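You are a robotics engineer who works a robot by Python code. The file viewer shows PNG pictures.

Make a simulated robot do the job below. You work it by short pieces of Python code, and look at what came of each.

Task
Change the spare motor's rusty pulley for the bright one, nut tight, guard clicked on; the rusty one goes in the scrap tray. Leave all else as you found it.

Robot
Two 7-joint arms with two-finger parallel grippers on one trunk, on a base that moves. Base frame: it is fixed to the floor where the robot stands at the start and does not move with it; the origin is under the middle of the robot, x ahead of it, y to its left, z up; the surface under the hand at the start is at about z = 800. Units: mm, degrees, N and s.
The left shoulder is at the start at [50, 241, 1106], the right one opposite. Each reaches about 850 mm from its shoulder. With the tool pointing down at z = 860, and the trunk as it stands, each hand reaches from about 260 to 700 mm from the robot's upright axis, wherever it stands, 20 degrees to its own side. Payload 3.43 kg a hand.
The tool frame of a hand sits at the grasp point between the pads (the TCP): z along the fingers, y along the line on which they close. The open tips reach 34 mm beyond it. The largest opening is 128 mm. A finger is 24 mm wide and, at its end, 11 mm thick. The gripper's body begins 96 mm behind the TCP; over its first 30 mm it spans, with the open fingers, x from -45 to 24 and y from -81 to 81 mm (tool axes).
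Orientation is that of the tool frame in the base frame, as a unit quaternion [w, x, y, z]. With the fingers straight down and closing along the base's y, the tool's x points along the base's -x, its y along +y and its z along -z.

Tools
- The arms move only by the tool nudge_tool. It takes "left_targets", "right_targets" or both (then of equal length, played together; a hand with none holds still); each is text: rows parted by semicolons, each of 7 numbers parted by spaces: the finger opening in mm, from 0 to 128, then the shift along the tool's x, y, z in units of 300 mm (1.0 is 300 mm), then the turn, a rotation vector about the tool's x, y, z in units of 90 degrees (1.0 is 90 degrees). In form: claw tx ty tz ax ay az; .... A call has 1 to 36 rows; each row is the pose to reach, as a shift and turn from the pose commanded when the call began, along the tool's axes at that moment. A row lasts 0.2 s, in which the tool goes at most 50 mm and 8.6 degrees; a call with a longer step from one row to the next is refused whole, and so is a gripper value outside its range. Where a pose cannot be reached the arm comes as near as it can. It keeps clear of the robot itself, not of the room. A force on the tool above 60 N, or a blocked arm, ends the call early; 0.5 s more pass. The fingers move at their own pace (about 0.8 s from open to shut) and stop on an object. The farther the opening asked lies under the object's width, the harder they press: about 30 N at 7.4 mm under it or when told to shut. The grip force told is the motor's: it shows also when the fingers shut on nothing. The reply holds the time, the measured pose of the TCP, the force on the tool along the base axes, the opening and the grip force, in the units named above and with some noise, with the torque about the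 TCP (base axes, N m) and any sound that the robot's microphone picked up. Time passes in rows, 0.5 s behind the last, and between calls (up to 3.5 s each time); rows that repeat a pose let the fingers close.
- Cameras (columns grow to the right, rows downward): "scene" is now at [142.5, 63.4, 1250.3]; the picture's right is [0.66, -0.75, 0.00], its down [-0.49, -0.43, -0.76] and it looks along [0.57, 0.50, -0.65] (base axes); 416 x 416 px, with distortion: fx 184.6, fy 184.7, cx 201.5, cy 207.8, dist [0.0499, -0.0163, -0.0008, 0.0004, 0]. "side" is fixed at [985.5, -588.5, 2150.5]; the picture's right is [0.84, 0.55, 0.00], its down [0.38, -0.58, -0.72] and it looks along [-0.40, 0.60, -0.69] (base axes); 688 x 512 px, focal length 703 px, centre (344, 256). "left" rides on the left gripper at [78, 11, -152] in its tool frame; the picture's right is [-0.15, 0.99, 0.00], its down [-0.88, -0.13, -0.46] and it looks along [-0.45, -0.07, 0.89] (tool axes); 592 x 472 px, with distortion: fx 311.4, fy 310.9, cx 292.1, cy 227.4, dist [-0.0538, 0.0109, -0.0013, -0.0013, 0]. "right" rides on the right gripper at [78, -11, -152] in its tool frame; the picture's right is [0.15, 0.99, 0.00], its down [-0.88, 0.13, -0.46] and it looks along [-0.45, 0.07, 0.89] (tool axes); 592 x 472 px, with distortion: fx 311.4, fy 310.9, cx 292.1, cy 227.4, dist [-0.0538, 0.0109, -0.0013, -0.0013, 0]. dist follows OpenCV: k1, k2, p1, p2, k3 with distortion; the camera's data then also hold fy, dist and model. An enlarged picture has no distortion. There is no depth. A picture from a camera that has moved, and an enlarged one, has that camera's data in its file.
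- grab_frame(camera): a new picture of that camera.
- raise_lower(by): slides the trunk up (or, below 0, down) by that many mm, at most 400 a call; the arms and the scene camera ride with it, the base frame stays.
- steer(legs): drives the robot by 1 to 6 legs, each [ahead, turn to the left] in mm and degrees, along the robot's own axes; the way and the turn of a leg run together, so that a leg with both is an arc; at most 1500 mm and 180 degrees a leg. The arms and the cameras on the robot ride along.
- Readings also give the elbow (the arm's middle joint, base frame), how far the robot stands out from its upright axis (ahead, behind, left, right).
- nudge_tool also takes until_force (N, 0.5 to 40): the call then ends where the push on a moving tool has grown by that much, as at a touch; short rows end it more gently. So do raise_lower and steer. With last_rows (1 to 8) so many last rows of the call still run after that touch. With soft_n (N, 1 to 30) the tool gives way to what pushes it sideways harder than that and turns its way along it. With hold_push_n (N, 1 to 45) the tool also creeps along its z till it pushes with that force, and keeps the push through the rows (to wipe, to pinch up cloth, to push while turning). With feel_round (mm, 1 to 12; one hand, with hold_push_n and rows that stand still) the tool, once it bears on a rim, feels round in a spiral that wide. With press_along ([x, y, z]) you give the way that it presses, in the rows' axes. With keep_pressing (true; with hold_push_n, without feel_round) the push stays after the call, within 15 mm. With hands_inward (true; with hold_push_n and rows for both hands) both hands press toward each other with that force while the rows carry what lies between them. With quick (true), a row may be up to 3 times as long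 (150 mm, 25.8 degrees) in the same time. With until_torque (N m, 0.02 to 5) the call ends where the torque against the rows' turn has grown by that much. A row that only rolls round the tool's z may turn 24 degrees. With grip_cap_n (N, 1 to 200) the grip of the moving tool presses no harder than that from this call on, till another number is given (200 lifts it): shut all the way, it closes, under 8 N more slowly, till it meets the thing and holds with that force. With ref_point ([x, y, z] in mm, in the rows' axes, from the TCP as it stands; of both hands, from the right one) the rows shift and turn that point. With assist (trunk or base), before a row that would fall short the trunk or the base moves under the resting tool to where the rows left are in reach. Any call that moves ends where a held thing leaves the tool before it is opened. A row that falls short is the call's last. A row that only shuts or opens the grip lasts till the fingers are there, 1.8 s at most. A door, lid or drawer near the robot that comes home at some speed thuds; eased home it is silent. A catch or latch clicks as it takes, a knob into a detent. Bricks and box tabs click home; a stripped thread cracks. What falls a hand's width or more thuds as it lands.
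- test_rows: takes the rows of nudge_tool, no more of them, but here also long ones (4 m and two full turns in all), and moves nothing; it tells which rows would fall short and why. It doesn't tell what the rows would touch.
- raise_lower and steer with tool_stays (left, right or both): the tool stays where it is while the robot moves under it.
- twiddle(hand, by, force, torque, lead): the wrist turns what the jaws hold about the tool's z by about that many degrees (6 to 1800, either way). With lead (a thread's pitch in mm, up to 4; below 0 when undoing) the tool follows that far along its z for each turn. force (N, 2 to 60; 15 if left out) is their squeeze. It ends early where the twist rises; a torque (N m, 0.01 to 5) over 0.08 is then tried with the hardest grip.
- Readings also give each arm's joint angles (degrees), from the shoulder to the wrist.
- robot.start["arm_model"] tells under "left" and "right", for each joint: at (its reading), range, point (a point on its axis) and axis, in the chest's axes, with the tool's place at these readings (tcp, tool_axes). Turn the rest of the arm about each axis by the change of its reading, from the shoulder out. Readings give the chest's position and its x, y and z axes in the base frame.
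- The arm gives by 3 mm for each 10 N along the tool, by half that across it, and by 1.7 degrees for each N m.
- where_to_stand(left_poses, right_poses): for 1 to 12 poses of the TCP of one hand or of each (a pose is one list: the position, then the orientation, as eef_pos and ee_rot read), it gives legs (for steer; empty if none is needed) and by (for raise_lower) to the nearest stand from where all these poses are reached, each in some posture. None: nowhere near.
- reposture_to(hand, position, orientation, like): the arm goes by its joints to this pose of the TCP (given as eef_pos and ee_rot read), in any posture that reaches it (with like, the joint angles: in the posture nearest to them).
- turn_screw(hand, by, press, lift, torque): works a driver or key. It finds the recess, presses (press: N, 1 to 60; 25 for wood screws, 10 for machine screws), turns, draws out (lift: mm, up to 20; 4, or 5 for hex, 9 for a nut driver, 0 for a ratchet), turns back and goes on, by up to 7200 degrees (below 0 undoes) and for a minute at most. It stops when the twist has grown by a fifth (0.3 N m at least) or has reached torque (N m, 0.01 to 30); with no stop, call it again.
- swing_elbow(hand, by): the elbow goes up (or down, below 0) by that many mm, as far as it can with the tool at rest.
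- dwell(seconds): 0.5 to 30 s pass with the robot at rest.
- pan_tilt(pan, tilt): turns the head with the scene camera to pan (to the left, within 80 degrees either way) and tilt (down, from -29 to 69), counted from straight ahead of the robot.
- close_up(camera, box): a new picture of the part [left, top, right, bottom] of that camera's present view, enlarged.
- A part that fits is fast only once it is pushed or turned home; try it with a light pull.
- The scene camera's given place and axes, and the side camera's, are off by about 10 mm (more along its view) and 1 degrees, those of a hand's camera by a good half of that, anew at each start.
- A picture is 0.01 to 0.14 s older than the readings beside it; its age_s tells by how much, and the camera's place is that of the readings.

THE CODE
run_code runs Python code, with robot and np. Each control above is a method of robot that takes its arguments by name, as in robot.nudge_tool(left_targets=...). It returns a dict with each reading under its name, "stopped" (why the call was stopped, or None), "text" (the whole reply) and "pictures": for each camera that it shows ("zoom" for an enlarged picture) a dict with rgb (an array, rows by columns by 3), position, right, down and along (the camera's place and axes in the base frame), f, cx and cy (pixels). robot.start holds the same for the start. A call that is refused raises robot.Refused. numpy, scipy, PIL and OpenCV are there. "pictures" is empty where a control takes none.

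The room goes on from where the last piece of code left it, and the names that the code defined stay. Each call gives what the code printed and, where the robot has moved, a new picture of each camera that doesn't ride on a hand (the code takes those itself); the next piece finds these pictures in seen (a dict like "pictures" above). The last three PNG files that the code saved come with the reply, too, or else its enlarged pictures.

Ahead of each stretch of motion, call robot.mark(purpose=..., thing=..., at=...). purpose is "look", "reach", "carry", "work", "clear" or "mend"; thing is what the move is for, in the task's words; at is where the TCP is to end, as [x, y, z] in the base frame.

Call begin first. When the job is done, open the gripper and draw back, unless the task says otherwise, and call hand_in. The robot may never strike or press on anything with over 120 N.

Request:
begin()

```text
The code runs in /workdir/runs/start0.
t: 0.0
left_eef_pos: [350.4, 477.3, 1109.4]
left_ee_rot: [0.0, 0.0, 1.0, 0.0]
left_force: [-0.1, -0.1, 0.3]
left_wrist_torque: [-0.01, -0.02, 0.03]
left_gripper_width: 128.0
left_gripper_force: 0.0
left_joint angles: [2.0, 119.2, 15.4, 92.2, 120.9, -104.3, 9.8]
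left_elbow: [63.3, 508.3, 1260.8]
right_eef_pos: [372.4, 19.2, 1175.0]
right_ee_rot: [0.0, 0.001, 1.0, 0.001]
right_force: [-0.3, 0.4, 0.0]
right_wrist_torque: [0.02, -0.01, -0.03]
right_gripper_width: 128.3
right_gripper_force: 0.0
right_joint angles: [121.9, 3.8, -72.7, 73.0, -62.2, 115.2, -99.4]
right_elbow: [310.4, -244.4, 1274.6]
trunk travel left (down, up): [-277.0, 124.0]
robot x, y, heading: [2.2, 1.6, -0.4]
stands out: [417.0, 280.0, 574.0, 309.0]
chest position: [-0.9, 0.2, 1105.7]
chest axes: [[1.0, 0.0, 0.0], [0.0, 1.0, 0.0], [0.0, 0.0, 1.0]]
head pan, tilt: [41.2, 40.4]
at 0 s; pictures: scene, side
```

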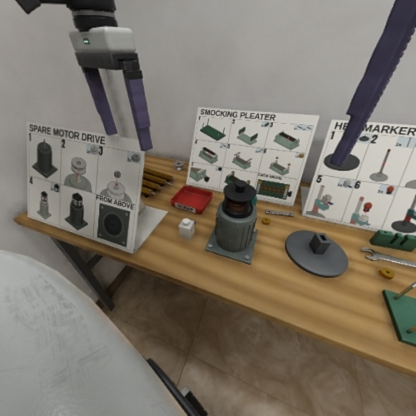

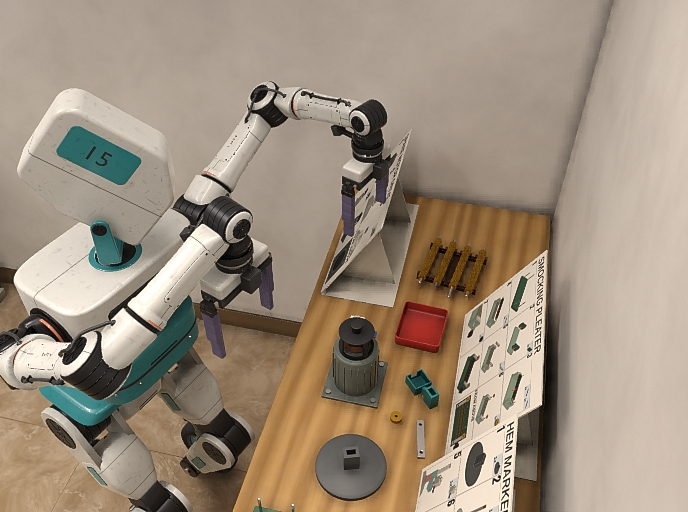

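```python
from PIL import Image
def save(p,n):
    Image.fromarray(p['rgb']).save(n+'.png')
def cu(cam,box,n):
    r=robot.close_up(camera=cam,box=box); p=r['pictures']['zoom']; save(p,n); return p
def gf(cam,n):
    r=robot.grab_frame(camera=cam); p=r['pictures'][cam]; save(p,n); return p
a=cu('scene',[15,115,160,260],'a')
b=cu('scene',[165,160,285,280],'b')
c=cu('side',[300,290,460,440],'c')
print(a['rgb'].shape,{k:v for k,v in a.items() if k!='rgb'})
print(robot.start['arm_model'])
```

```text
(416, 416, 3) {'position': array([ 142.5,   63.4, 1250.3]), 'right': array([ 0.6585, -0.7526,  0.    ]), 'down': array([-0.4873, -0.4263, -0.7621]), 'along': array([ 0.5736,  0.5018, -0.6475]), 'f': 535.8, 'cx': 529.5, 'cy': 265.3, 'age_s': 0.121}
{'left': {'at': [2.03, 119.22, 15.45, 92.23, 120.89, -104.28, 9.83], 'range': [[-66.0, 170.0], [-23.0, 147.0], [-147.0, 147.0], [2.0, 144.0], [-164.0, 164.0], [-115.0, 115.0], [-172.0, 172.0]], 'point': [[50.0, 176.7, 0.0], [50.0, 241.1, 0.0], [48.4, 322.3, 45.4], [63.7, 509.1, 156.5], [155.8, 510.7, 190.2], [350.6, 477.3, 240.7], [350.7, 477.3, 185.7]], 'axis': [[0.0, -1.0, 0.0], [0.9994, 0.0, 0.0355], [0.0173, -0.8728, -0.4878], [0.2961, 0.4705, -0.8313], [-0.955, 0.1638, -0.2474], [-0.169, -0.9856, -0.0004], [-0.0008, -0.0003, 1.0]], 'slides': [False, False, False, False, False, False, False], 'tcp': [350.8, 477.4, 4.7], 'tool_axes': [[-1.0, -0.0017, -0.0008], [-0.0017, 1.0, 0.0003], [0.0008, 0.0003, -1.0]]}, 'right': {'at': [121.92, 3.82, -72.75, 73.04, -62.24, 115.16, -99.43], 'range': [[-66.0, 170.0], [-23.0, 147.0], [-147.0, 147.0], [2.0, 144.0], [-164.0, 164.0], [-115.0, 115.0], [-172.0, 172.0]], 'point': [[50.0, -176.8, 0.0], [50.0, -241.2, 0.0], [128.8, -247.3, 49.1], [310.5, -242.7, 169.3], [341.5, -163.9, 218.7], [371.9, 18.1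, 305.7], [371.9, 18.1, 250.7]], 'axis': [[0.0, -1.0, 0.0], [0.5288, 0.0, -0.8488], [0.8469, -0.0666, 0.5276], [-0.5217, -0.296, 0.8001], [0.1486, 0.892, 0.4268], [-0.9864, 0.1645, -0.0003], [0.0005, 0.0017, -1.0]], 'slides': [False, False, False, False, False, False, False], 'tcp': [372.0, 18.5, 69.7], 'tool_axes': [[-1.0, 0.0006, -0.0005], [0.0006, 1.0, 0.0017], [0.0005, 0.0017, -1.0]]}}
at 0 s; pictures: a.png, b.png, c.png
```

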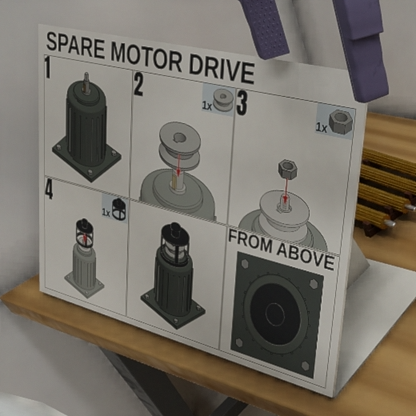

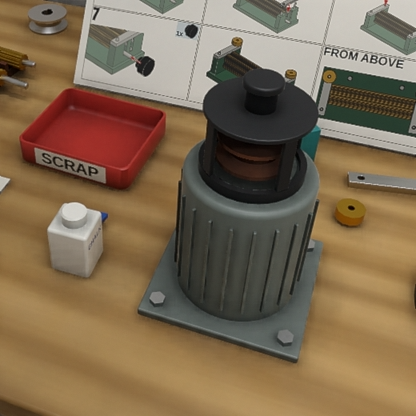

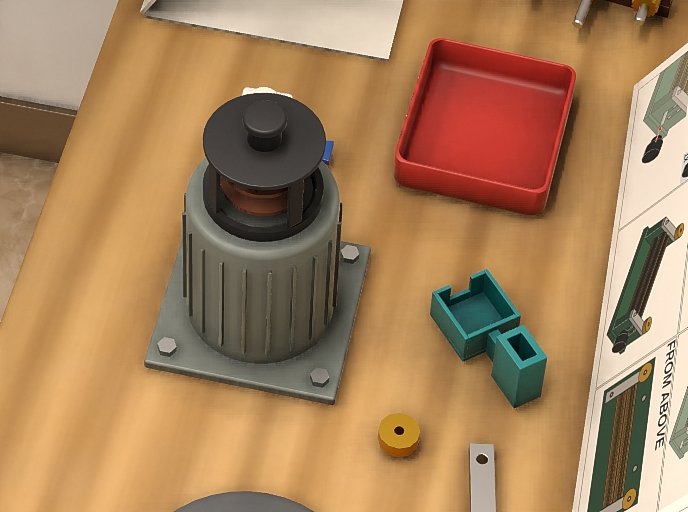

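```python
a=cu('scene',[55,135,145,205],'a')
L0=gf('left','b'); R0=gf('right','c')
S0=robot.start['pictures']['scene']; D0=robot.start['pictures']['side']
print({k:v for k,v in L0.items() if k!='rgb'})
print({k:v for k,v in S0.items() if k!='rgb'})
```

```text
{'position': array([ 274.7,  489.4, 1262.4]), 'right': array([0.1453, 0.9894, 0.0019]), 'down': array([ 0.8799, -0.1301,  0.4571]), 'along': array([ 0.4524, -0.0647, -0.8895]), 'f': 311.4, 'cx': 292.1, 'cy': 227.4, 'fy': 310.9, 'dist': array([-0.0538,  0.0109, -0.0013, -0.0013,  0.    ]), 'model': 'radial', 'age_s': 0.112}
{'position': array([ 142.5,   63.4, 1250.3]), 'right': array([ 0.6585, -0.7526,  0.    ]), 'down': array([-0.4873, -0.4263, -0.7621]), 'along': array([ 0.5736,  0.5018, -0.6475]), 'f': 184.6, 'cx': 201.5, 'cy': 207.8, 'fy': 184.7, 'dist': array([ 0.0499, -0.0163, -0.0008,  0.0004,  0.    ]), 'model': 'radial', 'age_s': 0.121}
at 0 s; pictures: a.png, b.png, c.png
```

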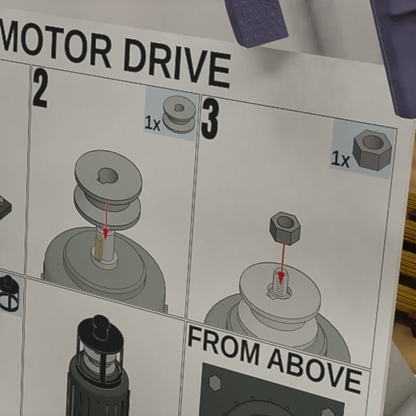

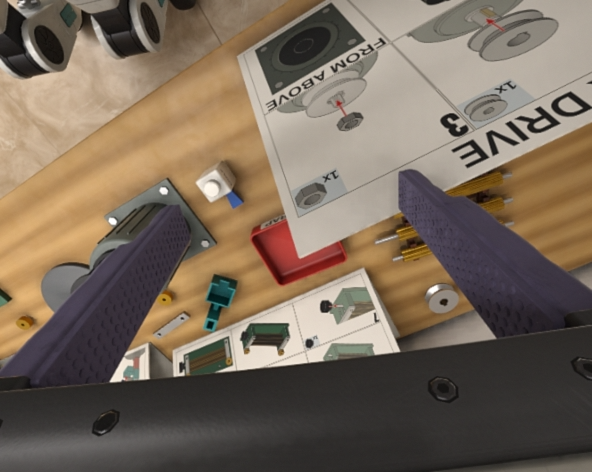

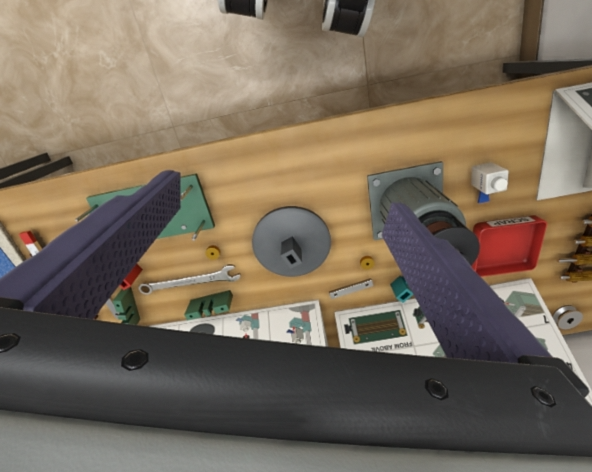

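```python
Lp=cu('left',[400,265,485,333],'a')
Rs=cu('right',[125,225,260,333],'b')
Sm=cu('scene',[210,172,270,232],'c')
```

```text
at 0 s; pictures: a.png, b.png, c.png
```

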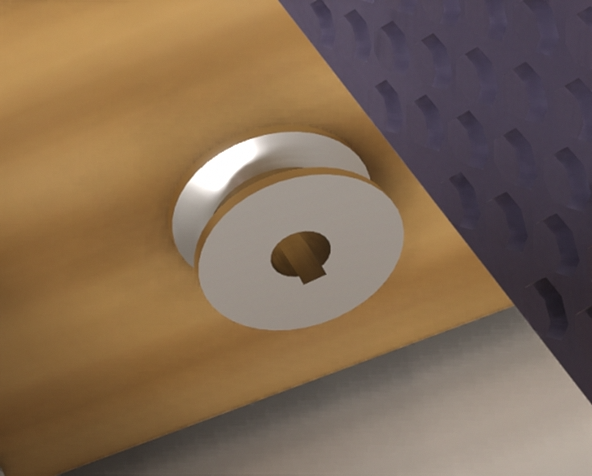

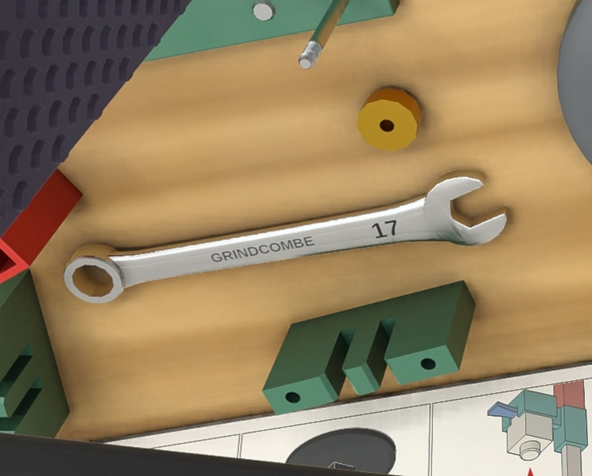

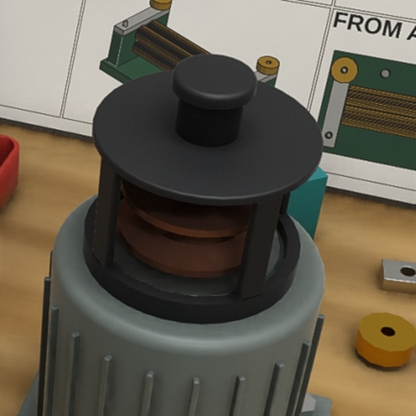

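```python
a=cu('scene',[25,175,95,240],'a')
Dm=cu('side',[315,305,400,369],'b')
c=cu('left',[280,0,580,230],'c')
```

```text
at 0 s; pictures: a.png, b.png, c.png
```

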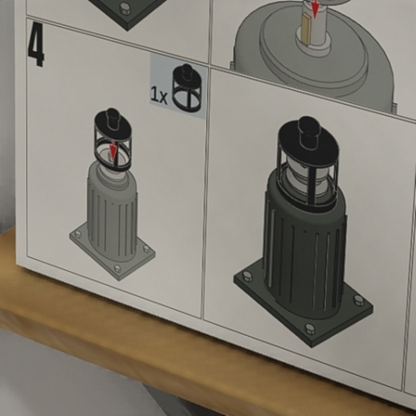

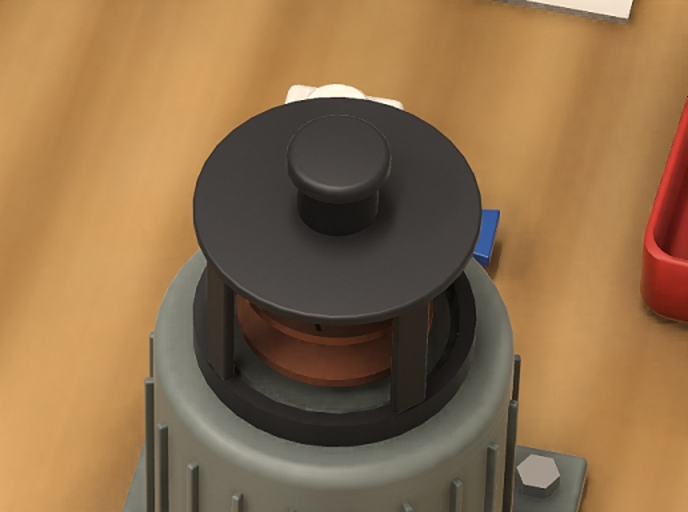

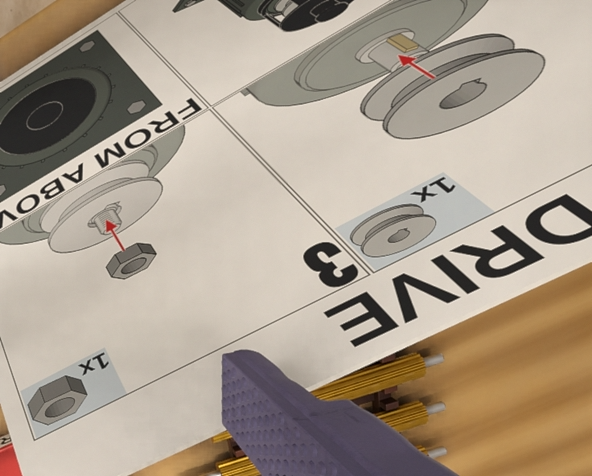

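```python
import cv2
from scipy.spatial.transform import Rotation as Rot
from scipy.optimize import least_squares
np.set_printoptions(precision=2,suppress=True,linewidth=150)
def camR(p):
    M=np.array([p['right'],p['down'],p['along']],float).T
    U,_,Vt=np.linalg.svd(M); return U@Vt
def Kof(p): return np.array([[p['f'],0,p['cx']],[0,p.get('fy',p['f']),p['cy']],[0,0,1.]])
def nrm(p,uv):
    uv=np.array(uv,float).reshape(-1,1,2)
    d=np.array(p.get('dist',np.zeros(5)),float)
    x=cv2.undistortPoints(uv,Kof(p),d).reshape(-1,2)
    return np.c_[x,np.ones(len(x))]
def ray(p,uv):
    d=(camR(p)@nrm(p,uv)[0]); return np.array(p['position'],float),d/np.linalg.norm(d)
def onz(p,uv,z):
    o,d=ray(p,uv); return o+d*(z-o[2])/d[2]
def proj(p,X):
    X=np.array(X,float).reshape(-1,3)
    Xc=(X-np.array(p['position']))@camR(p)
    uv,_=cv2.projectPoints(Xc,np.zeros(3),np.zeros(3),Kof(p),np.array(p.get('dist',np.zeros(5)),float))
    return uv.reshape(-1,2)
def tri(*obs):
    A=np.zeros((3,3));b=np.zeros(3);rs=[]
    for p,uv in obs:
        o,d=ray(p,uv);M=np.eye(3)-np.outer(d,d);A+=M;b+=M@o;rs.append((o,M))
    X=np.linalg.solve(A,b)
    return X,np.array([np.linalg.norm(M@(X-o)) for o,M in rs])
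print('knob top',tri((Sm,(215,77)),(Dm,(339,152))))
print('yellow',tri((S0,(266,220)),(D0,(396,415.5)),(R0,(367,263)),(L0,(164,299))))
for n,p,uv,z in [('pulley',Lp,(301,253),825),('pulleyR',R0,(570,320),825),('ring',Rs,(94,279),808),('jaw',Rs,(470,210),808),('tray',R0,(510,246),800),('trayD',D0,(421,329),800),('bottle',R0,(499,185),850)]:
    print(n,onz(p,uv,z))
Rm=cu('right',[355,150,505,270],'a')
Lm=cu('left',[70,150,260,302],'b')
Rp=cu('right',[520,285,592,343],'c')
```

```text
knob top (array([ 476.44,  235.64, 1017.09]), array([1.59, 1.59]))
yellow (array([607.26, 200.34, 825.57]), array([8.51, 3.79, 2.26, 6.15]))
pulley [690.37 711.47 825.  ]
pulleyR [692.87 705.86 825.  ]
ring [ 748.65 -236.82  808.  ]
jaw [680.97 -57.84 808.  ]
tray [540.79 491.76 800.  ]
trayD [521.2  469.94 800.  ]
bottle [409.94 371.8  850.  ]
at 0 s; pictures: a.png, b.png, c.png
```

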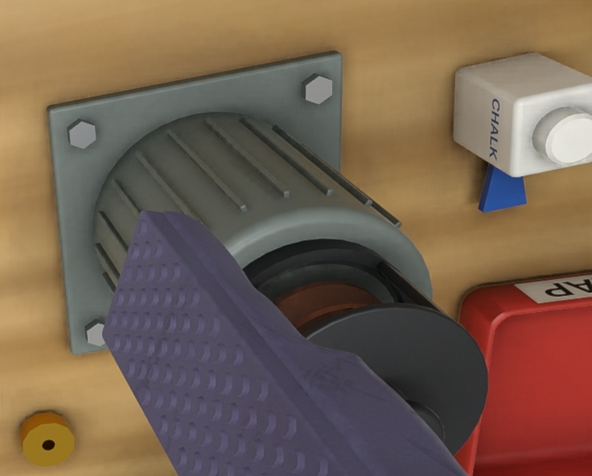

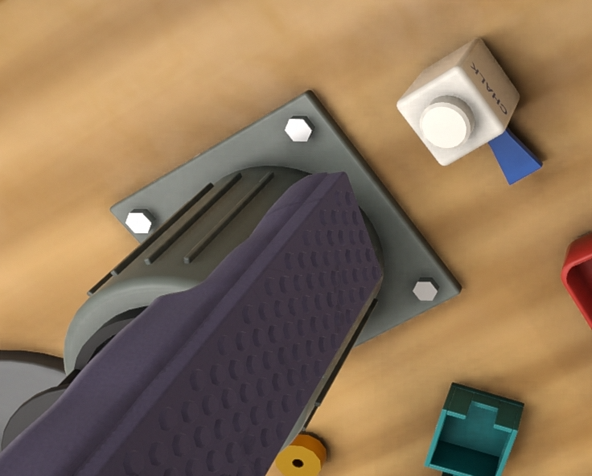

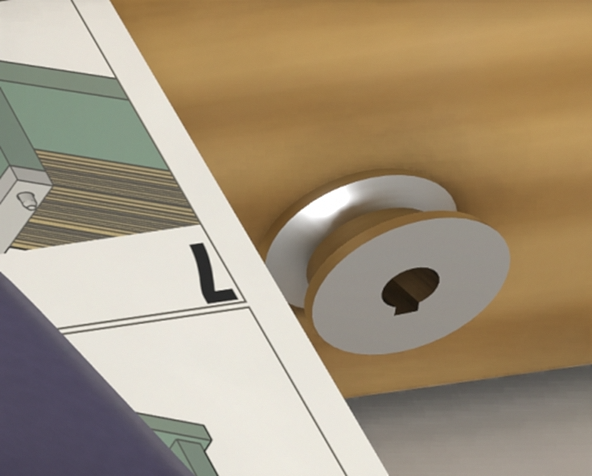

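```python
Sb=robot.close_up(camera='scene',box=[165,160,285,280])['pictures']['zoom']
Dc=robot.close_up(camera='side',box=[300,290,460,440])['pictures']['zoom']
OBS={'A':[('right',Rm,(82,135)),('left',Lm,(138,222)),('scene',Sb,(285,336)),('side',Dc,(167,345))],
'B':[('right',Rm,(318,91)),('left',Lm,(298,129)),('scene',Sb,(157,297))],
'C':[('left',Lm,(425,291)),('side',Dc,(350,252))],
'Y':[('right',Rm,(48.5,445)),('left',Lm,(297.5,463)),('scene',Sb,(351,208)),('side',Dc,(399,430.5))],
'P':[('left',Lp,(301,253.5)),('right',Rp,(410.5,287.5)),('scene',Sb,(47,12))],
'cap':[('right',Rm,(570,138)),('left',Lm,(443,125)),('scene',Sb,(74,211))],
'knob':[('scene',Sm,(215,77)),('side',Dm,(339,152))]}
cams=['left','right','scene','side']
CORR={c:np.zeros(6) for c in cams}
def cor(cam,p,C=None):
    c=(C or CORR)[cam]; q=dict(p); R=camR(p)
    q['position']=np.array(p['position'])+R@c[:3]
    R2=R@Rot.from_rotvec(np.radians(c[3:])).as_matrix()
    q['right'],q['down'],q['along']=R2.T
    return q
SIG={'left':[3.5,3.5,5,.4,.4,.4],'right':[3.5,3.5,5,.4,.4,.4],'scene':[6,6,10,.7,.7,.7],'side':[6,6,10,.7,.7,.7]}
def bundle(OBS,extra=None):
    names=list(OBS)
    X0=[tri(*[(cor(c,p),uv) for c,p,uv in OBS[n]])[0] for n in names]
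    def f(x):
        C={c:x[6*i:6*i+6] for i,c in enumerate(cams)}
        r=[C[c]/SIG[c] for c in cams]; P={}
        for j,n in enumerate(names):
            X=x[24+3*j:27+3*j]; P[n]=X
            for c,p,uv in OBS[n]:
                o,d=ray(cor(c,p,C),uv); v=X-o
                r.append((v-d*(v@d))/(0.3+0.0008*np.linalg.norm(v)))
        if extra: r.append(extra(C,P))
        return np.concatenate(r)
    s=least_squares(f,np.r_[np.concatenate([CORR[c] for c in cams]),np.ravel(X0)],diff_step=None,x_scale='jac')
    sd=np.sqrt(np.diag(np.linalg.pinv(s.jac.T@s.jac)))
    for i,c in enumerate(cams): CORR[c]=s.x[6*i:6*i+6]; print(c,CORR[c],sd[6*i:6*i+6])
    P={n:s.x[24+3*j:27+3*j] for j,n in enumerate(names)}
    for j,n in enumerate(names): print(n,P[n],'sd',sd[24+3*j:27+3*j],'res',tri(*[(cor(c,p),uv) for c,p,uv in OBS[n]])[1])
    print('cost',s.cost)
    return P
P=bundle(OBS)
Lf1=cu('left',[140,185,220,249],'a');Lf2=cu('left',[375,155,455,219],'b')
Rf1=robot.close_up(camera='right',box=[130,155,210,219])['pictures']['zoom'];Rf2=robot.close_up(camera='right',box=[360,185,440,249])['pictures']['zoom']
Image.fromarray(np.vstack([np.hstack([Lf1['rgb'],Lf2['rgb']]),np.hstack([Rf1['rgb'],Rf2['rgb']])])).save('a.png')
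Df=cu('side',[180,230,360,364],'b')
Sf=cu('scene',[50,0,210,160],'c')
```

```text
left [-1.58  0.65  2.52  0.06 -0.03  0.24] [3.25 2.95 3.78 0.33 0.34 0.26]
right [ 0.29  0.8  -3.78  0.13  0.01 -0.22] [3.01 2.87 3.68 0.31 0.3  0.26]
scene [-5.19  2.72  9.87  0.36 -0.42 -0.19] [3.35 3.63 3.9  0.33 0.32 0.35]
side [ 0.36 -0.25 -2.58  0.04  0.1  -0.13] [5.72 5.65 9.37 0.26 0.25 0.51]
A [443.65 177.15 823.87] sd [3.75 3.33 5.9 ] res [0.27 0.28 0.18 0.58]
B [407.97 274.96 823.02] sd [3.57 3.4  5.61] res [0.38 0.31 0.09]
C [506.11 311.31 823.2 ] sd [4.31 3.5  6.55] res [0.13 0.13]
Y [607.38 205.1  824.56] sd [4.68 3.49 6.13] res [0.2  0.54 0.15 0.44]
P [688.34 706.47 827.62] sd [7.27 7.39 8.11] res [0.14 0.33 0.27]
cap [401.67 360.75 869.08] sd [3.46 3.44 5.19] res [0.42 0.11 0.42]
knob [ 475.15  245.13 1010.94] sd [4.29 3.2  4.74] res [0.03 0.03]
cost 3.430385524262143
at 0 s; pictures: a.png, b.png, c.png
```

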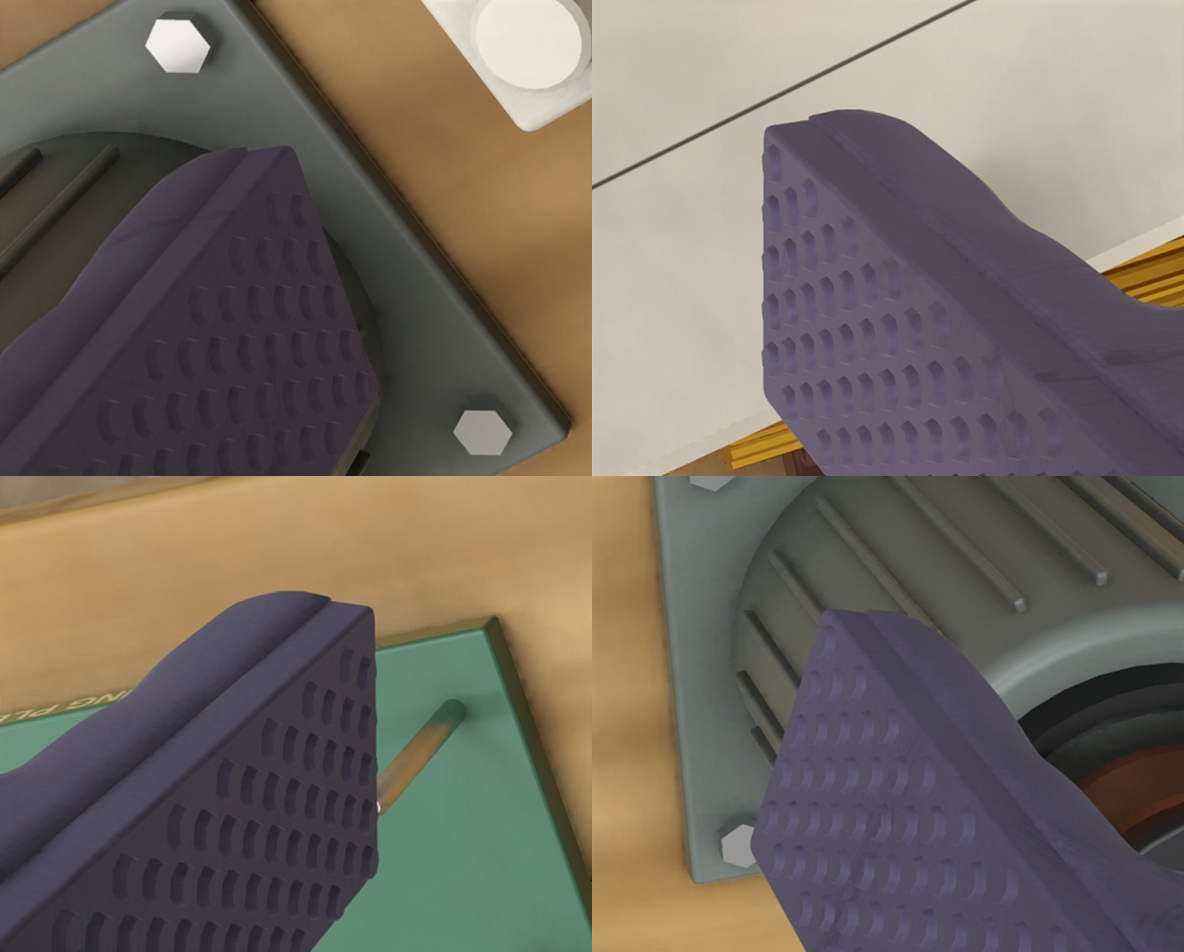

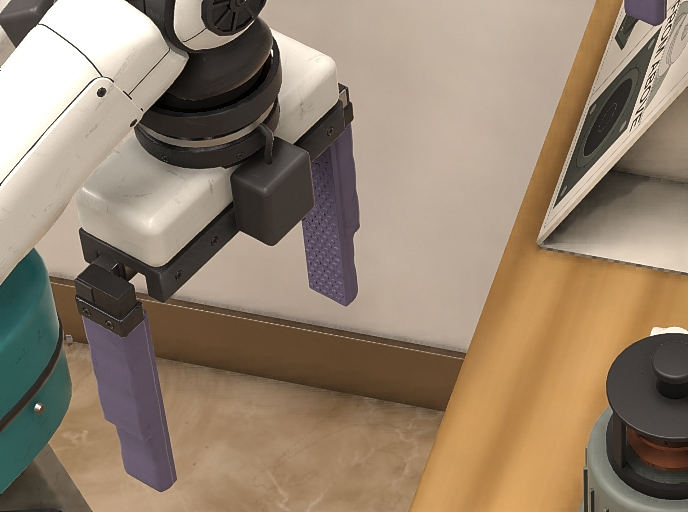

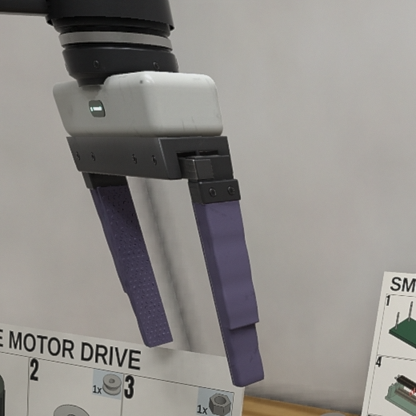

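```python
def Tof(r,h):
    q=np.array(r[h+'_ee_rot'],float); return np.array(r[h+'_eef_pos'],float),Rot.from_quat(q[[1,2,3,0]]).as_matrix()
st=robot.start
TIPS=[('left',Lf1,(292,147),1,-64),('left',Lf1,(379,390),-1,-64),('left',Lf2,(173,128),1,64),('left',Lf2,(172,388),-1,64),
('right',Rf1,(374,132),1,-64.1),('right',Rf1,(378,392),-1,-64.1),('right',Rf2,(235,133),1,64.1),('right',Rf2,(159,370),-1,64.1)]
def extra(C,P,show=False):
    r=[]
    for c,p,uv,sx,y in TIPS:
        t,R=Tof(st,c); X=t+R@np.array([sx*11.5,y,33.5])
        o,d=ray(cor(c,p,C),uv); v=X-o; r.append((v-d*(v@d))/0.6)
        if show:
            ot=R.T@(o-t);dt=R.T@d; print(c,ot+dt*(33.5-ot[2])/dt[2])
    r.append(np.array([P['A'][2]-P['B'][2],P['C'][2]-P['B'][2]])/0.3)
    r.append(((P['A']+P['C'])/2-P['knob'])[:2]/0.5)
    return np.concatenate(r)
extra(CORR,P,True)
P=bundle(OBS,extra); extra(CORR,P,True)
def ortho(cam,p,z,x0=150,x1=1000,y0=-500,y1=900,s=0.8):
    xs=x1-np.arange(int((x1-x0)*s))/s; ys=y1-np.arange(int((y1-y0)*s))/s
    X,Y=np.meshgrid(xs,ys,indexing='ij'); q=cor(cam,p)
    W=np.c_[X.ravel(),Y.ravel(),np.full(X.size,z)]
    uv=proj(q,W).astype(np.float32); Xc=(W-q['position'])@camR(q); uv[np.hypot(Xc[:,0],Xc[:,1])>1.7*Xc[:,2]]=-10
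    return cv2.remap(p['rgb'],uv[:,0].reshape(X.shape),uv[:,1].reshape(X.shape),cv2.INTER_LINEAR)
def grid(im,x0=150,x1=1000,y0=-500,y1=900,s=0.8,st=100):
    im=im.copy()
    for x in range(int(np.ceil(x0/st)*st),int(x1),st):
        r=int((x1-x)*s); cv2.line(im,(0,r),(im.shape[1],r),(0,255,255),1); cv2.putText(im,str(x),(2,r-2),0,0.45,(255,255,0),1)
    for y in range(int(np.ceil(y0/st)*st),int(y1),st):
        c=int((y1-y)*s); cv2.line(im,(c,0),(c,im.shape[0]),(0,255,255),1); cv2.putText(im,str(y),(c+2,12),0,0.45,(255,255,0),1)
    return im
for n,c,p in [('a','side',D0),('b','right',R0),('c','left',L0)]:
    Image.fromarray(grid(ortho(c,p,805))).save(n+'.png')
```

```text
left [  7.92 -72.69  33.5 ]
left [-16.93 -72.38  33.5 ]
left [ 8.94 67.37 33.5 ]
left [-15.44  67.44  33.5 ]
right [ 10.51 -71.79  33.5 ]
right [-14.34 -71.69  33.5 ]
right [10.9  66.35 33.5 ]
right [-13.86  66.43  33.5 ]
left [-0.16 -4.47 17.05 -0.04  0.05  0.41] [1.09 0.94 0.86 0.27 0.29 0.16]
right [ 2.23 -0.26  9.84  0.47  0.18 -0.09] [0.91 0.89 0.89 0.24 0.23 0.16]
scene [-5.8   7.37 20.01  0.16 -0.48  0.13] [2.2  2.69 2.41 0.29 0.22 0.22]
side [ 0.41  0.94  1.46 -0.14  0.18 -0.16] [5.54 5.55 8.81 0.22 0.22 0.41]
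A [445.2  180.85 811.12] sd [1.79 1.37 2.54] res [0.22 0.06 0.14 0.17]
B [409.61 278.63 811.12] sd [1.64 1.41 2.53] res [0.38 0.26 0.13]
C [507.36 314.29 811.12] sd [2.04 1.37 2.55] res [0.02 0.02]
Y [608.37 208.23 811.81] sd [2.46 1.5  3.06] res [0.44 0.21 0.34 0.13]
P [688.06 705.84 817.55] sd [4.95 4.45 5.62] res [0.2  0.27 0.41]
cap [403.34 363.89 857.93] sd [1.46 1.21 2.31] res [0.55 0.24 0.58]
knob [476.27 247.58 999.98] sd [1.89 1.3  2.33] res [0.26 0.26]
cost 16.608912563067218
left [ 10.94 -64.4   33.5 ]
left [-11.87 -64.18  33.5 ]
left [11.53 64.14 33.5 ]
left [-10.9   64.17  33.5 ]
right [ 11.47 -64.42  33.5 ]
right [-11.59 -64.29  33.5 ]
right [11.63 64.28 33.5 ]
right [-11.39  64.28  33.5 ]
at 0 s; pictures: a.png, b.png, c.png
```

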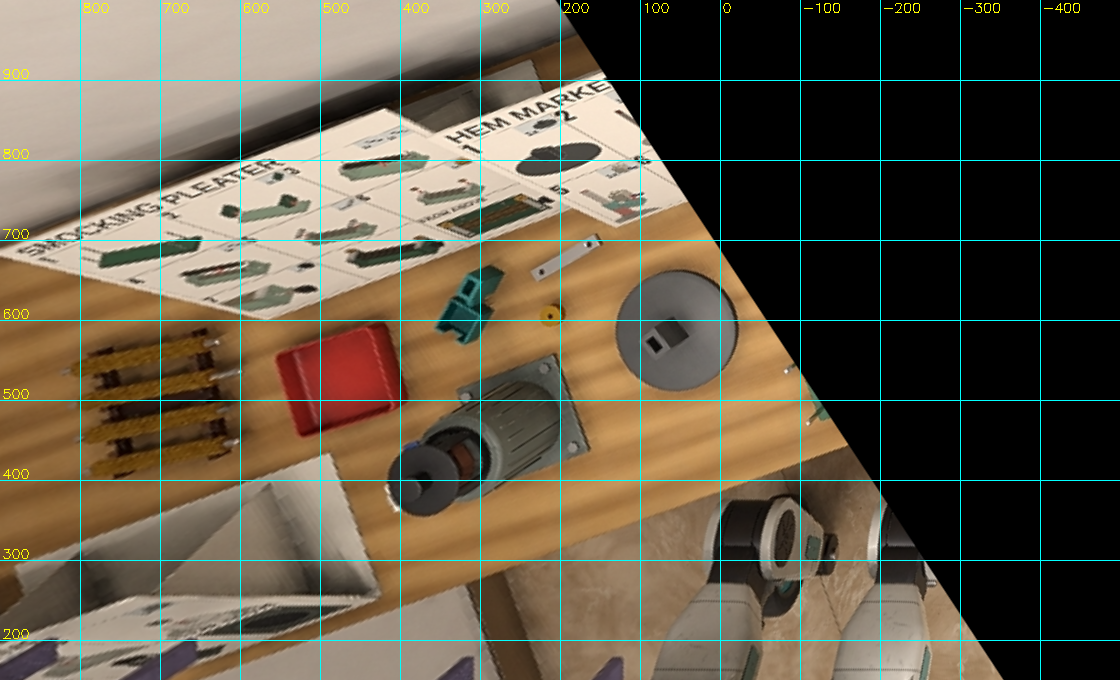

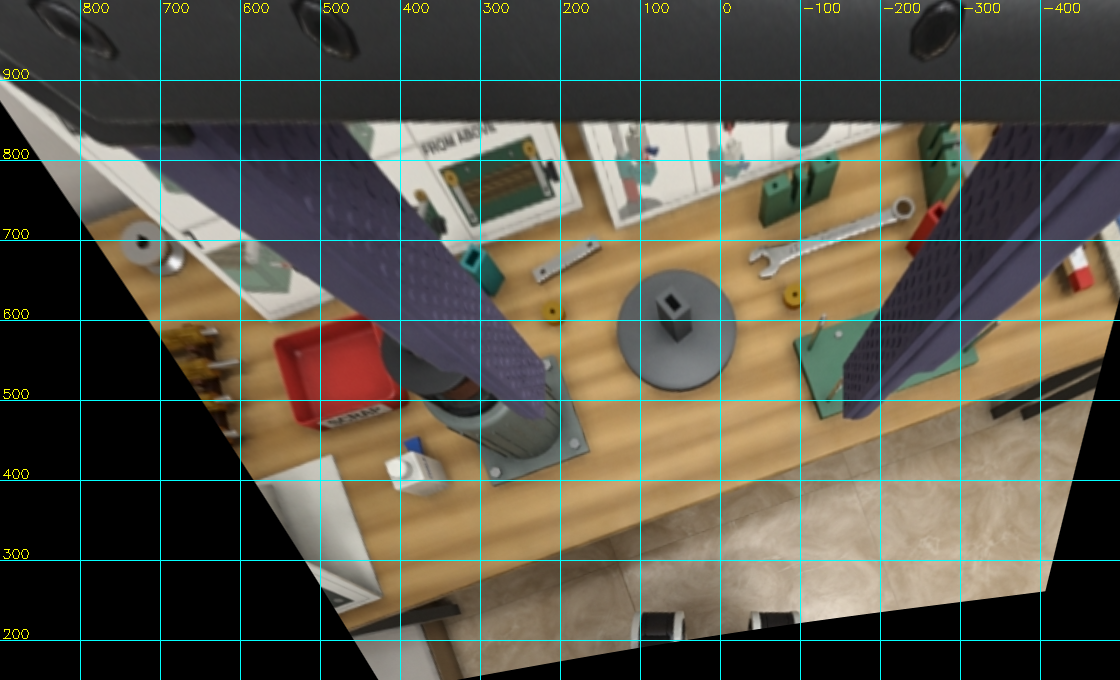

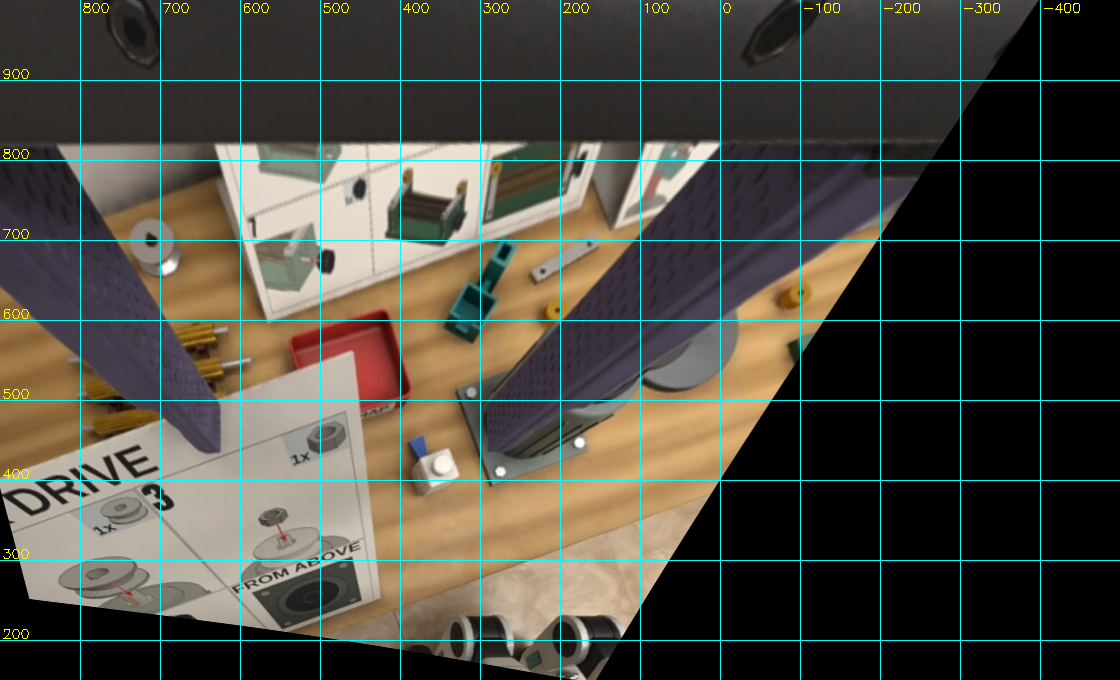

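```python
def qdown(yaw):
    R=Rot.from_euler('z',yaw,degrees=True)*Rot.from_quat([0,1,0,0]); q=R.as_quat(); return [float(q[3]),float(q[0]),float(q[1]),float(q[2])]
def Rdown(yaw): return (Rot.from_euler('z',yaw,degrees=True)*Rot.from_quat([0,1,0,0])).as_matrix()
r=robot.where_to_stand(left_poses=[[688,706,838]+qdown(20),[476,247,1010]+qdown(0),[530,470,850]+qdown(20)],right_poses=[[476,247,1090]+qdown(30),[476,247,980]+qdown(30),[450,50,900]+qdown(20)])
print(r['text'])
r=robot.where_to_stand(left_poses=[[688,706,838]+qdown(20),[476,247,1010]+qdown(0),[530,470,850]+qdown(20)],right_poses=[[476,247,1090]+qdown(30),[476,247,980]+qdown(30),[450,50,900]+qdown(20),[705,-140,836]+qdown(-70)])
print(r['text'])
U=np.array([np.cos(np.radians(20)),np.sin(np.radians(20)),0]);V=np.array([-U[1],U[0],0])
def uv(X): return np.array([X@U,X@V,X[2]])
D=cor('side',D0);S=cor('scene',S0);L=cor('left',L0)
for n,p,z in [('wall base',(297,338),0),('table far-left',(550,215),800),('table edge',(316,292),800),('table edge2',(235,505),800)]:
    X=onz(D,p,z);print(n,X,uv(X))
for n,o in [('sign top near',[(S,(144,140)),(L,(298,257))]),('sign top far',[(S,(26,121)),(D,(411,130))]),('pleater top left',[(S,(198,107)),(D,(547,251))]),('pleater top right',[(S,(319,115)),(D,(542,405))])]:
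    X,e=tri(*o);print(n,X,uv(X),e)
Db=cu('side',[0,230,380,512],'a')
Su=cu('scene',[0,200,216,416],'b')
Lu=cu('left',[0,0,260,207],'c')
```

```text
legs: [[0.0, -90.0], [-375.0, 0.0], [0.0, 60.0]]
by: 100.0
legs: None
by: None
wall base [-124.72  785.98    0.  ] [151.62 781.23   0.  ]
table far-left [ 635.99 1060.14  800.  ] [960.23 778.68 800.  ]
table edge [239.2  427.07 800.  ] [370.84 319.5  800.  ]
table edge2 [ 438.76 -144.66  800.  ] [ 362.82 -286.    800.  ]
sign top near [ 391.06  476.7  1067.54] [ 530.51  314.2  1067.54] [0.73 0.73]
sign top far [ 252.19  871.05 1062.28] [ 534.9   732.26 1062.28] [2.58 2.58]
pleater top left [ 743.56  621.43 1060.52] [ 911.25  329.64 1060.52] [0.85 0.85]
pleater top right [ 889.4   227.21 1062.72] [ 913.47  -90.69 1062.72] [1.2 1.2]
at 0 s; pictures: scene, side, a.png, b.png, c.png
```

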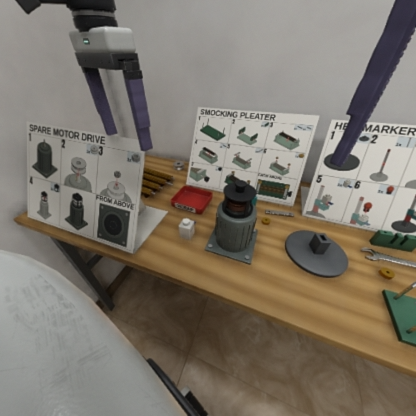

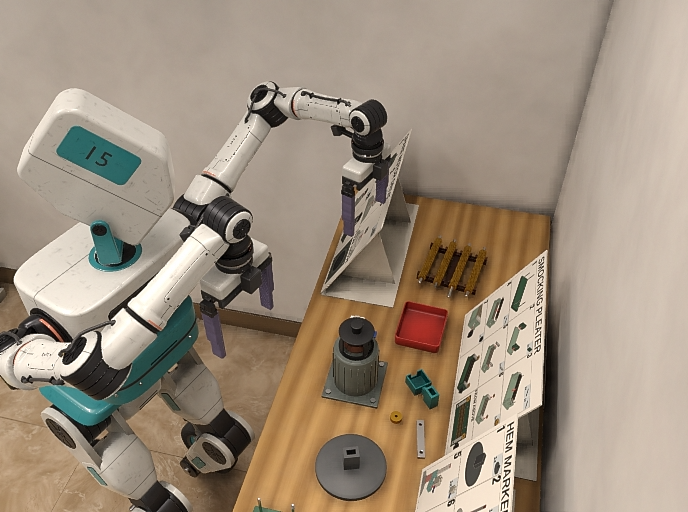

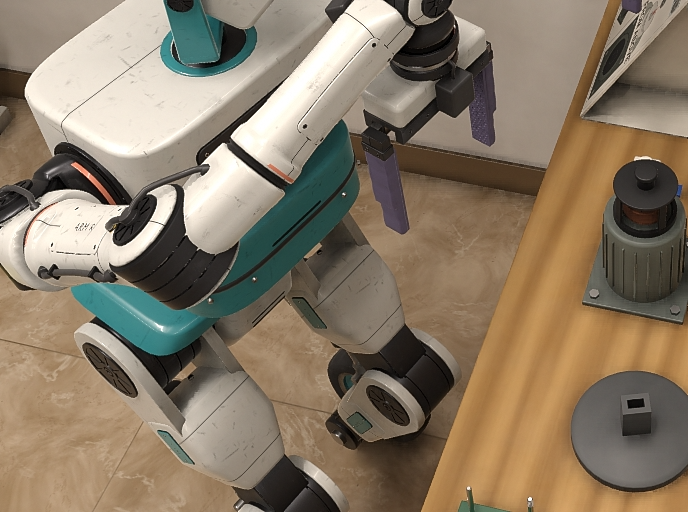

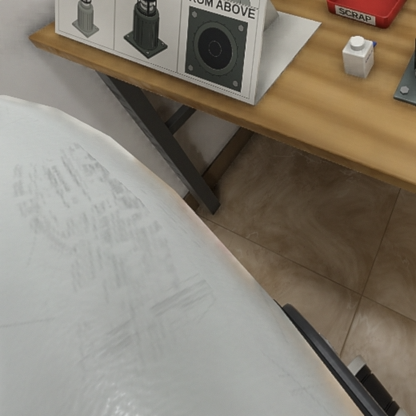

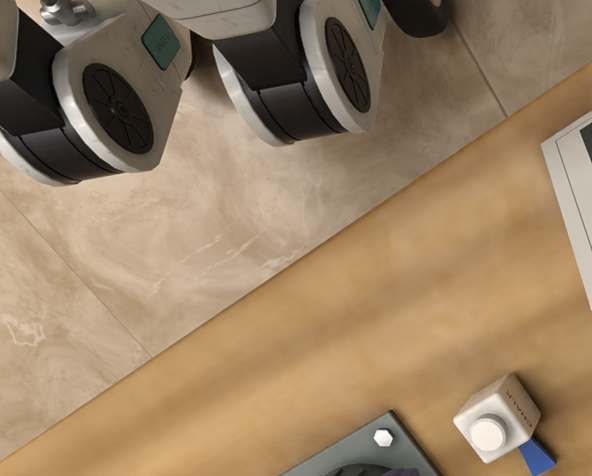

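```python
Dbc=cor('side',Db)
def sym(p,a,b):
    o,d=ray(p,a);o2,d2=ray(p,b);m=np.array([1,-1,1]);o2=o2*m;d2=d2*m
    t=np.linalg.lstsq(np.c_[d,-d2],o2-o,rcond=None)[0];return o+t[0]*d,o2+t[1]*d2
print('screws',sym(Dbc,(253,279),(342,190)),sym(Dbc,(210,298),(357,166)))
print('knee',sym(Dbc,(330,480),(445,350)))
print('thigh label',sym(Dbc,(235,372),(335,262)))
Dfc=cor('side',Df); t,R=Tof(st,'right')
for n,X in [('cam',[78,-11,-152]),('body',[-45,-81,-96]),('body',[-45,81,-96]),('body',[24,-81,-96]),('tip',[-12,-64,34]),('tip',[-12,64,34]),('wrist',[0,0,-236]),('box',[-78,0,-152])]:
    print(n,X,proj(Dfc,t+R@np.array(X)))
def onplane(p,px,n,c):
    o,d=ray(p,px); return o+d*(c-o@n)/(d@n)
for px in [(553,205),(580,105),(608,5)]:
    print(uv(onplane(D,px,V,790)))
print('far edge',uv(onz(cor('left',Lp),(300,385),800)),uv(onz(cor('right',Rp),(450,387),800)))
print('pleater foot',uv(onz(L,(366,268),800)))
def edge_circle(p,c,r,n=np.array([0,0,1.]),w=6,ang=None,pol=0):
    g=cv2.GaussianBlur(p['rgb'].astype(np.float32),(0,0),1.0)
    e1=np.cross(n,[0,1,0]) ; e1=-e1/np.linalg.norm(e1); e2=np.cross(n,e1)
    if ang is None: ang=np.arange(0,360,5)
    out=[]
    for a in np.radians(ang):
        X=c+r*(np.cos(a)*e1+np.sin(a)*e2); X2=c+r*(np.cos(a+.01)*e1+np.sin(a+.01)*e2)
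        u=proj(p,X)[0]; tt=proj(p,X2)[0]-u; tt/=np.linalg.norm(tt); nn=np.array([tt[1],-tt[0]])
        if nn@(u-proj(p,c)[0])<0: nn=-nn
        s=np.arange(-w,w+.01,.25); pts=(u+s[:,None]*nn).astype(np.float32)
        if pts.min()<0 or pts[:,0].max()>g.shape[1]-1 or pts[:,1].max()>g.shape[0]-1: continue
        v=cv2.remap(g,pts[None,:,0],pts[None,:,1],cv2.INTER_LINEAR)[0]
        dv=v[4:]-v[:-4]; m=np.linalg.norm(dv,axis=1) if pol==0 else pol*dv.sum(1)
        k=m.argmax()
        if m[k]>3: out.append(pts[k+2])
    return np.array(out)
def fitc(p,pts,z):
    X=np.array([onz(p,u,z) for u in pts])[:,:2]
    s=least_squares(lambda x:np.hypot(*(X-x[:2]).T)-x[2],[*X.mean(0),X.std(0).mean()*1.4],loss='cauchy',f_scale=0.15)
    return s.x,np.median(np.abs(s.fun))
Lpc=cor('left',Lp)
print('pulley',fitc(Lpc,[(199,275),(280,330),(404,232),(325,174),(235,203),(370,295)],P['P'][2]),'bore',fitc(Lpc,[(271,259),(305,231),(331,247),(292,277)],P['P'][2]))
k1,k2=onz(Lpc,(304,284),P['P'][2]),onz(Lpc,(326,274),P['P'][2]);print(k1,k2,np.linalg.norm(k1-k2))
Dmc=cor('side',Dm);Smc=cor('scene',Sm)
for z in [1000,996,980,976]:
  print(z,'knob',fitc(Dmc,[(287,160),(391,160),(339,114),(305,125),(375,127)],z),'disc',fitc(Dmc,[(194,205),(482,210),(240,124),(440,131),(337,315)],z))
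```

```text
screws (array([136.08, -79.12, 905.8 ]), array([132.92, -79.11, 907.97])) (array([ 110.96, -124.6 ,  901.91]), array([ 115.53, -124.57,  898.72]))
knee (array([ 225.41, -118.89,  574.5 ]), array([ 226.48, -118.89,  573.99]))
thigh label (array([  60.42, -101.9 ,  666.54]), array([  52.06, -101.82,  671.78]))
cam [78, -11, -152] [[56.88 53.9 ]]
body [-45, -81, -96] [[181.13 351.39]]
body [-45, 81, -96] [[407.86 129.09]]
body [24, -81, -96] [[ 59.82 284.94]]
tip [-12, -64, 34] [[181.64 479.06]]
tip [-12, 64, 34] [[348.29 308.32]]
wrist [0, 0, -236] [[186.48 -37.43]]
box [-78, 0, -152] [[349.25 177.52]]
[962.54 790.   829.48]
[ 961.54  790.   1165.94]
[ 962.93  790.   1433.9 ]
far edge [955.43 416.38 800.  ] [956.35 467.55 800.  ]
pleater foot [762.78 330.54 800.  ]
pulley (array([688.25, 705.72,  26.99]), np.float64(0.045171739793223864)) bore (array([688.43, 705.79,   7.95]), np.float64(0.04230945746108583))
[699.24 707.38 817.55] [696.58 713.02 817.55] 6.240005409283433
1000 knob (array([476.71, 247.12,  13.96]), np.float64(0.027465121849409968)) disc (array([485.16, 232.8 ,  37.67]), np.float64(0.08024064798127029))
996 knob (array([474.94, 250.03,  14.  ]), np.float64(0.02752516051929277)) disc (array([483.42, 235.65,  37.8 ]), np.float64(0.08036733351431735))
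980 knob (array([467.85, 261.66,  14.2 ]), np.float64(0.027766013003436285)) disc (array([476.45, 247.09,  38.32]), np.float64(0.08082766690334608))
976 knob (array([466.08, 264.57,  14.25]), np.float64(0.027826348986216942)) disc (array([474.71, 249.94,  38.45]), np.float64(0.08093144322590007))
at 0 s; pictures: none, as the robot has not moved
```

```python
from scipy.spatial.transform import Slerp
from scipy.interpolate import PchipInterpolator
AM=robot.start['arm_model']
def fk(h,q):
    m=AM[h];R=np.eye(3);t=np.zeros(3);pts=[]
    for i in range(7):
        p=np.array(m['point'][i]);pts.append(R@p+t)
        Ri=Rot.from_rotvec(np.array(m['axis'][i])*np.radians(q[i]-m['at'][i])).as_matrix()
        t=t+R@(p-Ri@p);R=R@Ri
    return R@np.array(m['tcp'])+t,R@np.array(m['tool_axes']).T,pts
cur=dict(robot.start); OPEN={'left':128,'right':128}; LOG=[]
def upd(r):
    cur.update({k:v for k,v in r.items() if k!='pictures'}); LOG.append(r['text']); return r
def yawof(R): return np.degrees(np.arctan2(-R[0,1],R[1,1]))
def show(r,hs=('left','right')):
    for h in hs:
        if h+'_eef_pos' in r:
            t,R=Tof(r,h); print(h,t,'yaw %.1f'%yawof(R),'z',np.round(R[:,2],3).tolist(),'F',r[h+'_force'],'T',r[h+'_wrist_torque'],'w',r[h+'_gripper_width'],r[h+'_gripper_force'],'q',r.get(h+'_joint angles'),'elb',r.get(h+'_elbow'))
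    print(' | '.join(l for l in r['text'].split('\n') if not l.startswith(('left_','right_','chest axes','head pan','trunk travel'))))
def path(h,wps,v=38,w=7.5,n=None,smooth=True,start=None):
    # wps: (pos,R or None,opening or None); one eased, rounded path through them
    t0,R0_=start or Tof(cur,h); Ps=[t0];Rs=[R0_];Os=[OPEN[h]]
    for p,R,o in wps:
        Ps.append(np.array(p,float));Rs.append(Rs[-1] if R is None else R);Os.append(Os[-1] if o is None else o)
    d=[max(np.linalg.norm(Ps[i+1]-Ps[i])/v,np.degrees(Rot.from_matrix(Rs[i].T@Rs[i+1]).magnitude())/w,1e-3) for i in range(len(wps))]
    s=np.r_[0,np.cumsum(d)]; f=PchipInterpolator(s,np.array(Ps)) if smooth and len(s)>2 else (lambda x:np.array([np.interp(x,s,np.array(Ps)[:,k]) for k in range(3)]).T)
    N=n or max(1,int(np.ceil(s[-1]+(1 if s[-1]>1 else 0))))
    while True:
        wts=np.ones(N)
        if N>2: wts[0]=wts[-1]=0.5
        x=np.minimum(np.cumsum(wts)/wts.sum()*s[-1],s[-1]); PP=f(x)
        if n or np.linalg.norm(np.diff(np.vstack([t0,PP]),axis=0),axis=1).max()<49: break
        N+=1
    RR=Slerp(s,Rot.from_matrix(Rs))(x).as_matrix()
    return [(PP[i],RR[i],float(np.interp(x[i],s,Os))) for i in range(N)]
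def rows(h,poses,start=None):
    t0,R0_=start or Tof(cur,h)
    return '; '.join(' '.join('%.5f'%x for x in [o,*(R0_.T@(p-t0)/300),*(Rot.from_matrix(R0_.T@R).as_rotvec()/(np.pi/2))]) for p,R,o in poses)
def play(quiet=False,left=None,right=None,**kw):
    a={}
    for h,ps in (('left',left),('right',right)):
        if ps: a[h+'_targets']=rows(h,ps)
    r=upd(robot.nudge_tool(**a,**kw))
    for h,ps in (('left',left),('right',right)):
        if ps: OPEN[h]=ps[-1][2]
    if not quiet: show(r,[h for h,ps in (('left',left),('right',right)) if ps])
    return r
def go(h,wps,v=38,w=7.5,n=None,tail=(),**kw):
    ps=path(h,wps,v,w,n); ps+=[(ps[-1][0],ps[-1][1],o) for o in tail]
    return play(**{h:ps},**kw)
def test(h,wps):
    ps=[];R=Tof(cur,h)[1]
    for p,RR,o in wps:
        R=R if RR is None else RR; ps.append((np.array(p,float),R,OPEN[h]))
    print(robot.test_rows(**{h+'_targets':rows(h,ps)})['text'])
def mark(p,thing,at): robot.mark(purpose=p,thing=thing,at=[float(x) for x in at])
mark('reach','spare motor',[340,310,1224])
show(upd(robot.raise_lower(by=115)))
r=go('left',[([335,320,1205],Rdown(-25),80)])
```

```text
left [ 349.7  478.1 1224. ] yaw -0.0 z [0.0, 0.0, -1.0] F [0.5, 0.1, -0.7] T [-0.01, -0.02, -0.01] w 128.0 0.1 q [2.1, 119.3, 15.4, 92.2, 120.9, -104.3, 9.9] elb [63.5, 508.9, 1378.6]
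right [ 371.1   18.2 1288.7] yaw -0.1 z [0.0, 0.002, -1.0] F [0.0, 0.2, -0.1] T [0.0, -0.02, 0.01] w 128.3 0.1 q [121.9, 3.8, -72.8, 73.1, -62.2, 115.1, -99.4] elb [310.4, -241.6, 1388.5]
t: 2.0 | robot x, y, heading: [2.2, 1.6, -0.4] | stands out: [417.0, 280.0, 574.0, 309.0] | chest position: [0.1, 0.3, 1220.0]
left [ 335.6  318.5 1205.8] yaw -24.8 z [-0.002, 0.0, -1.0] F [-0.2, 0.0, -0.4] T [-0.04, 0.0, 0.0] w 79.3 0.1 q [-5.2, 127.5, 29.4, 112.8, 132.8, -92.9, 10.8] elb [85.9, 480.9, 1415.8]
t: 3.5 | left joints allow a turn about the tool's z of: [190.0, -170.0] | robot x, y, heading: [2.2, 1.6, -0.4] | stands out: [417.0, 280.0, 556.0, 309.0] | chest position: [-0.1, 0.1, 1220.0]
at 4 s; pictures: scene, side
```

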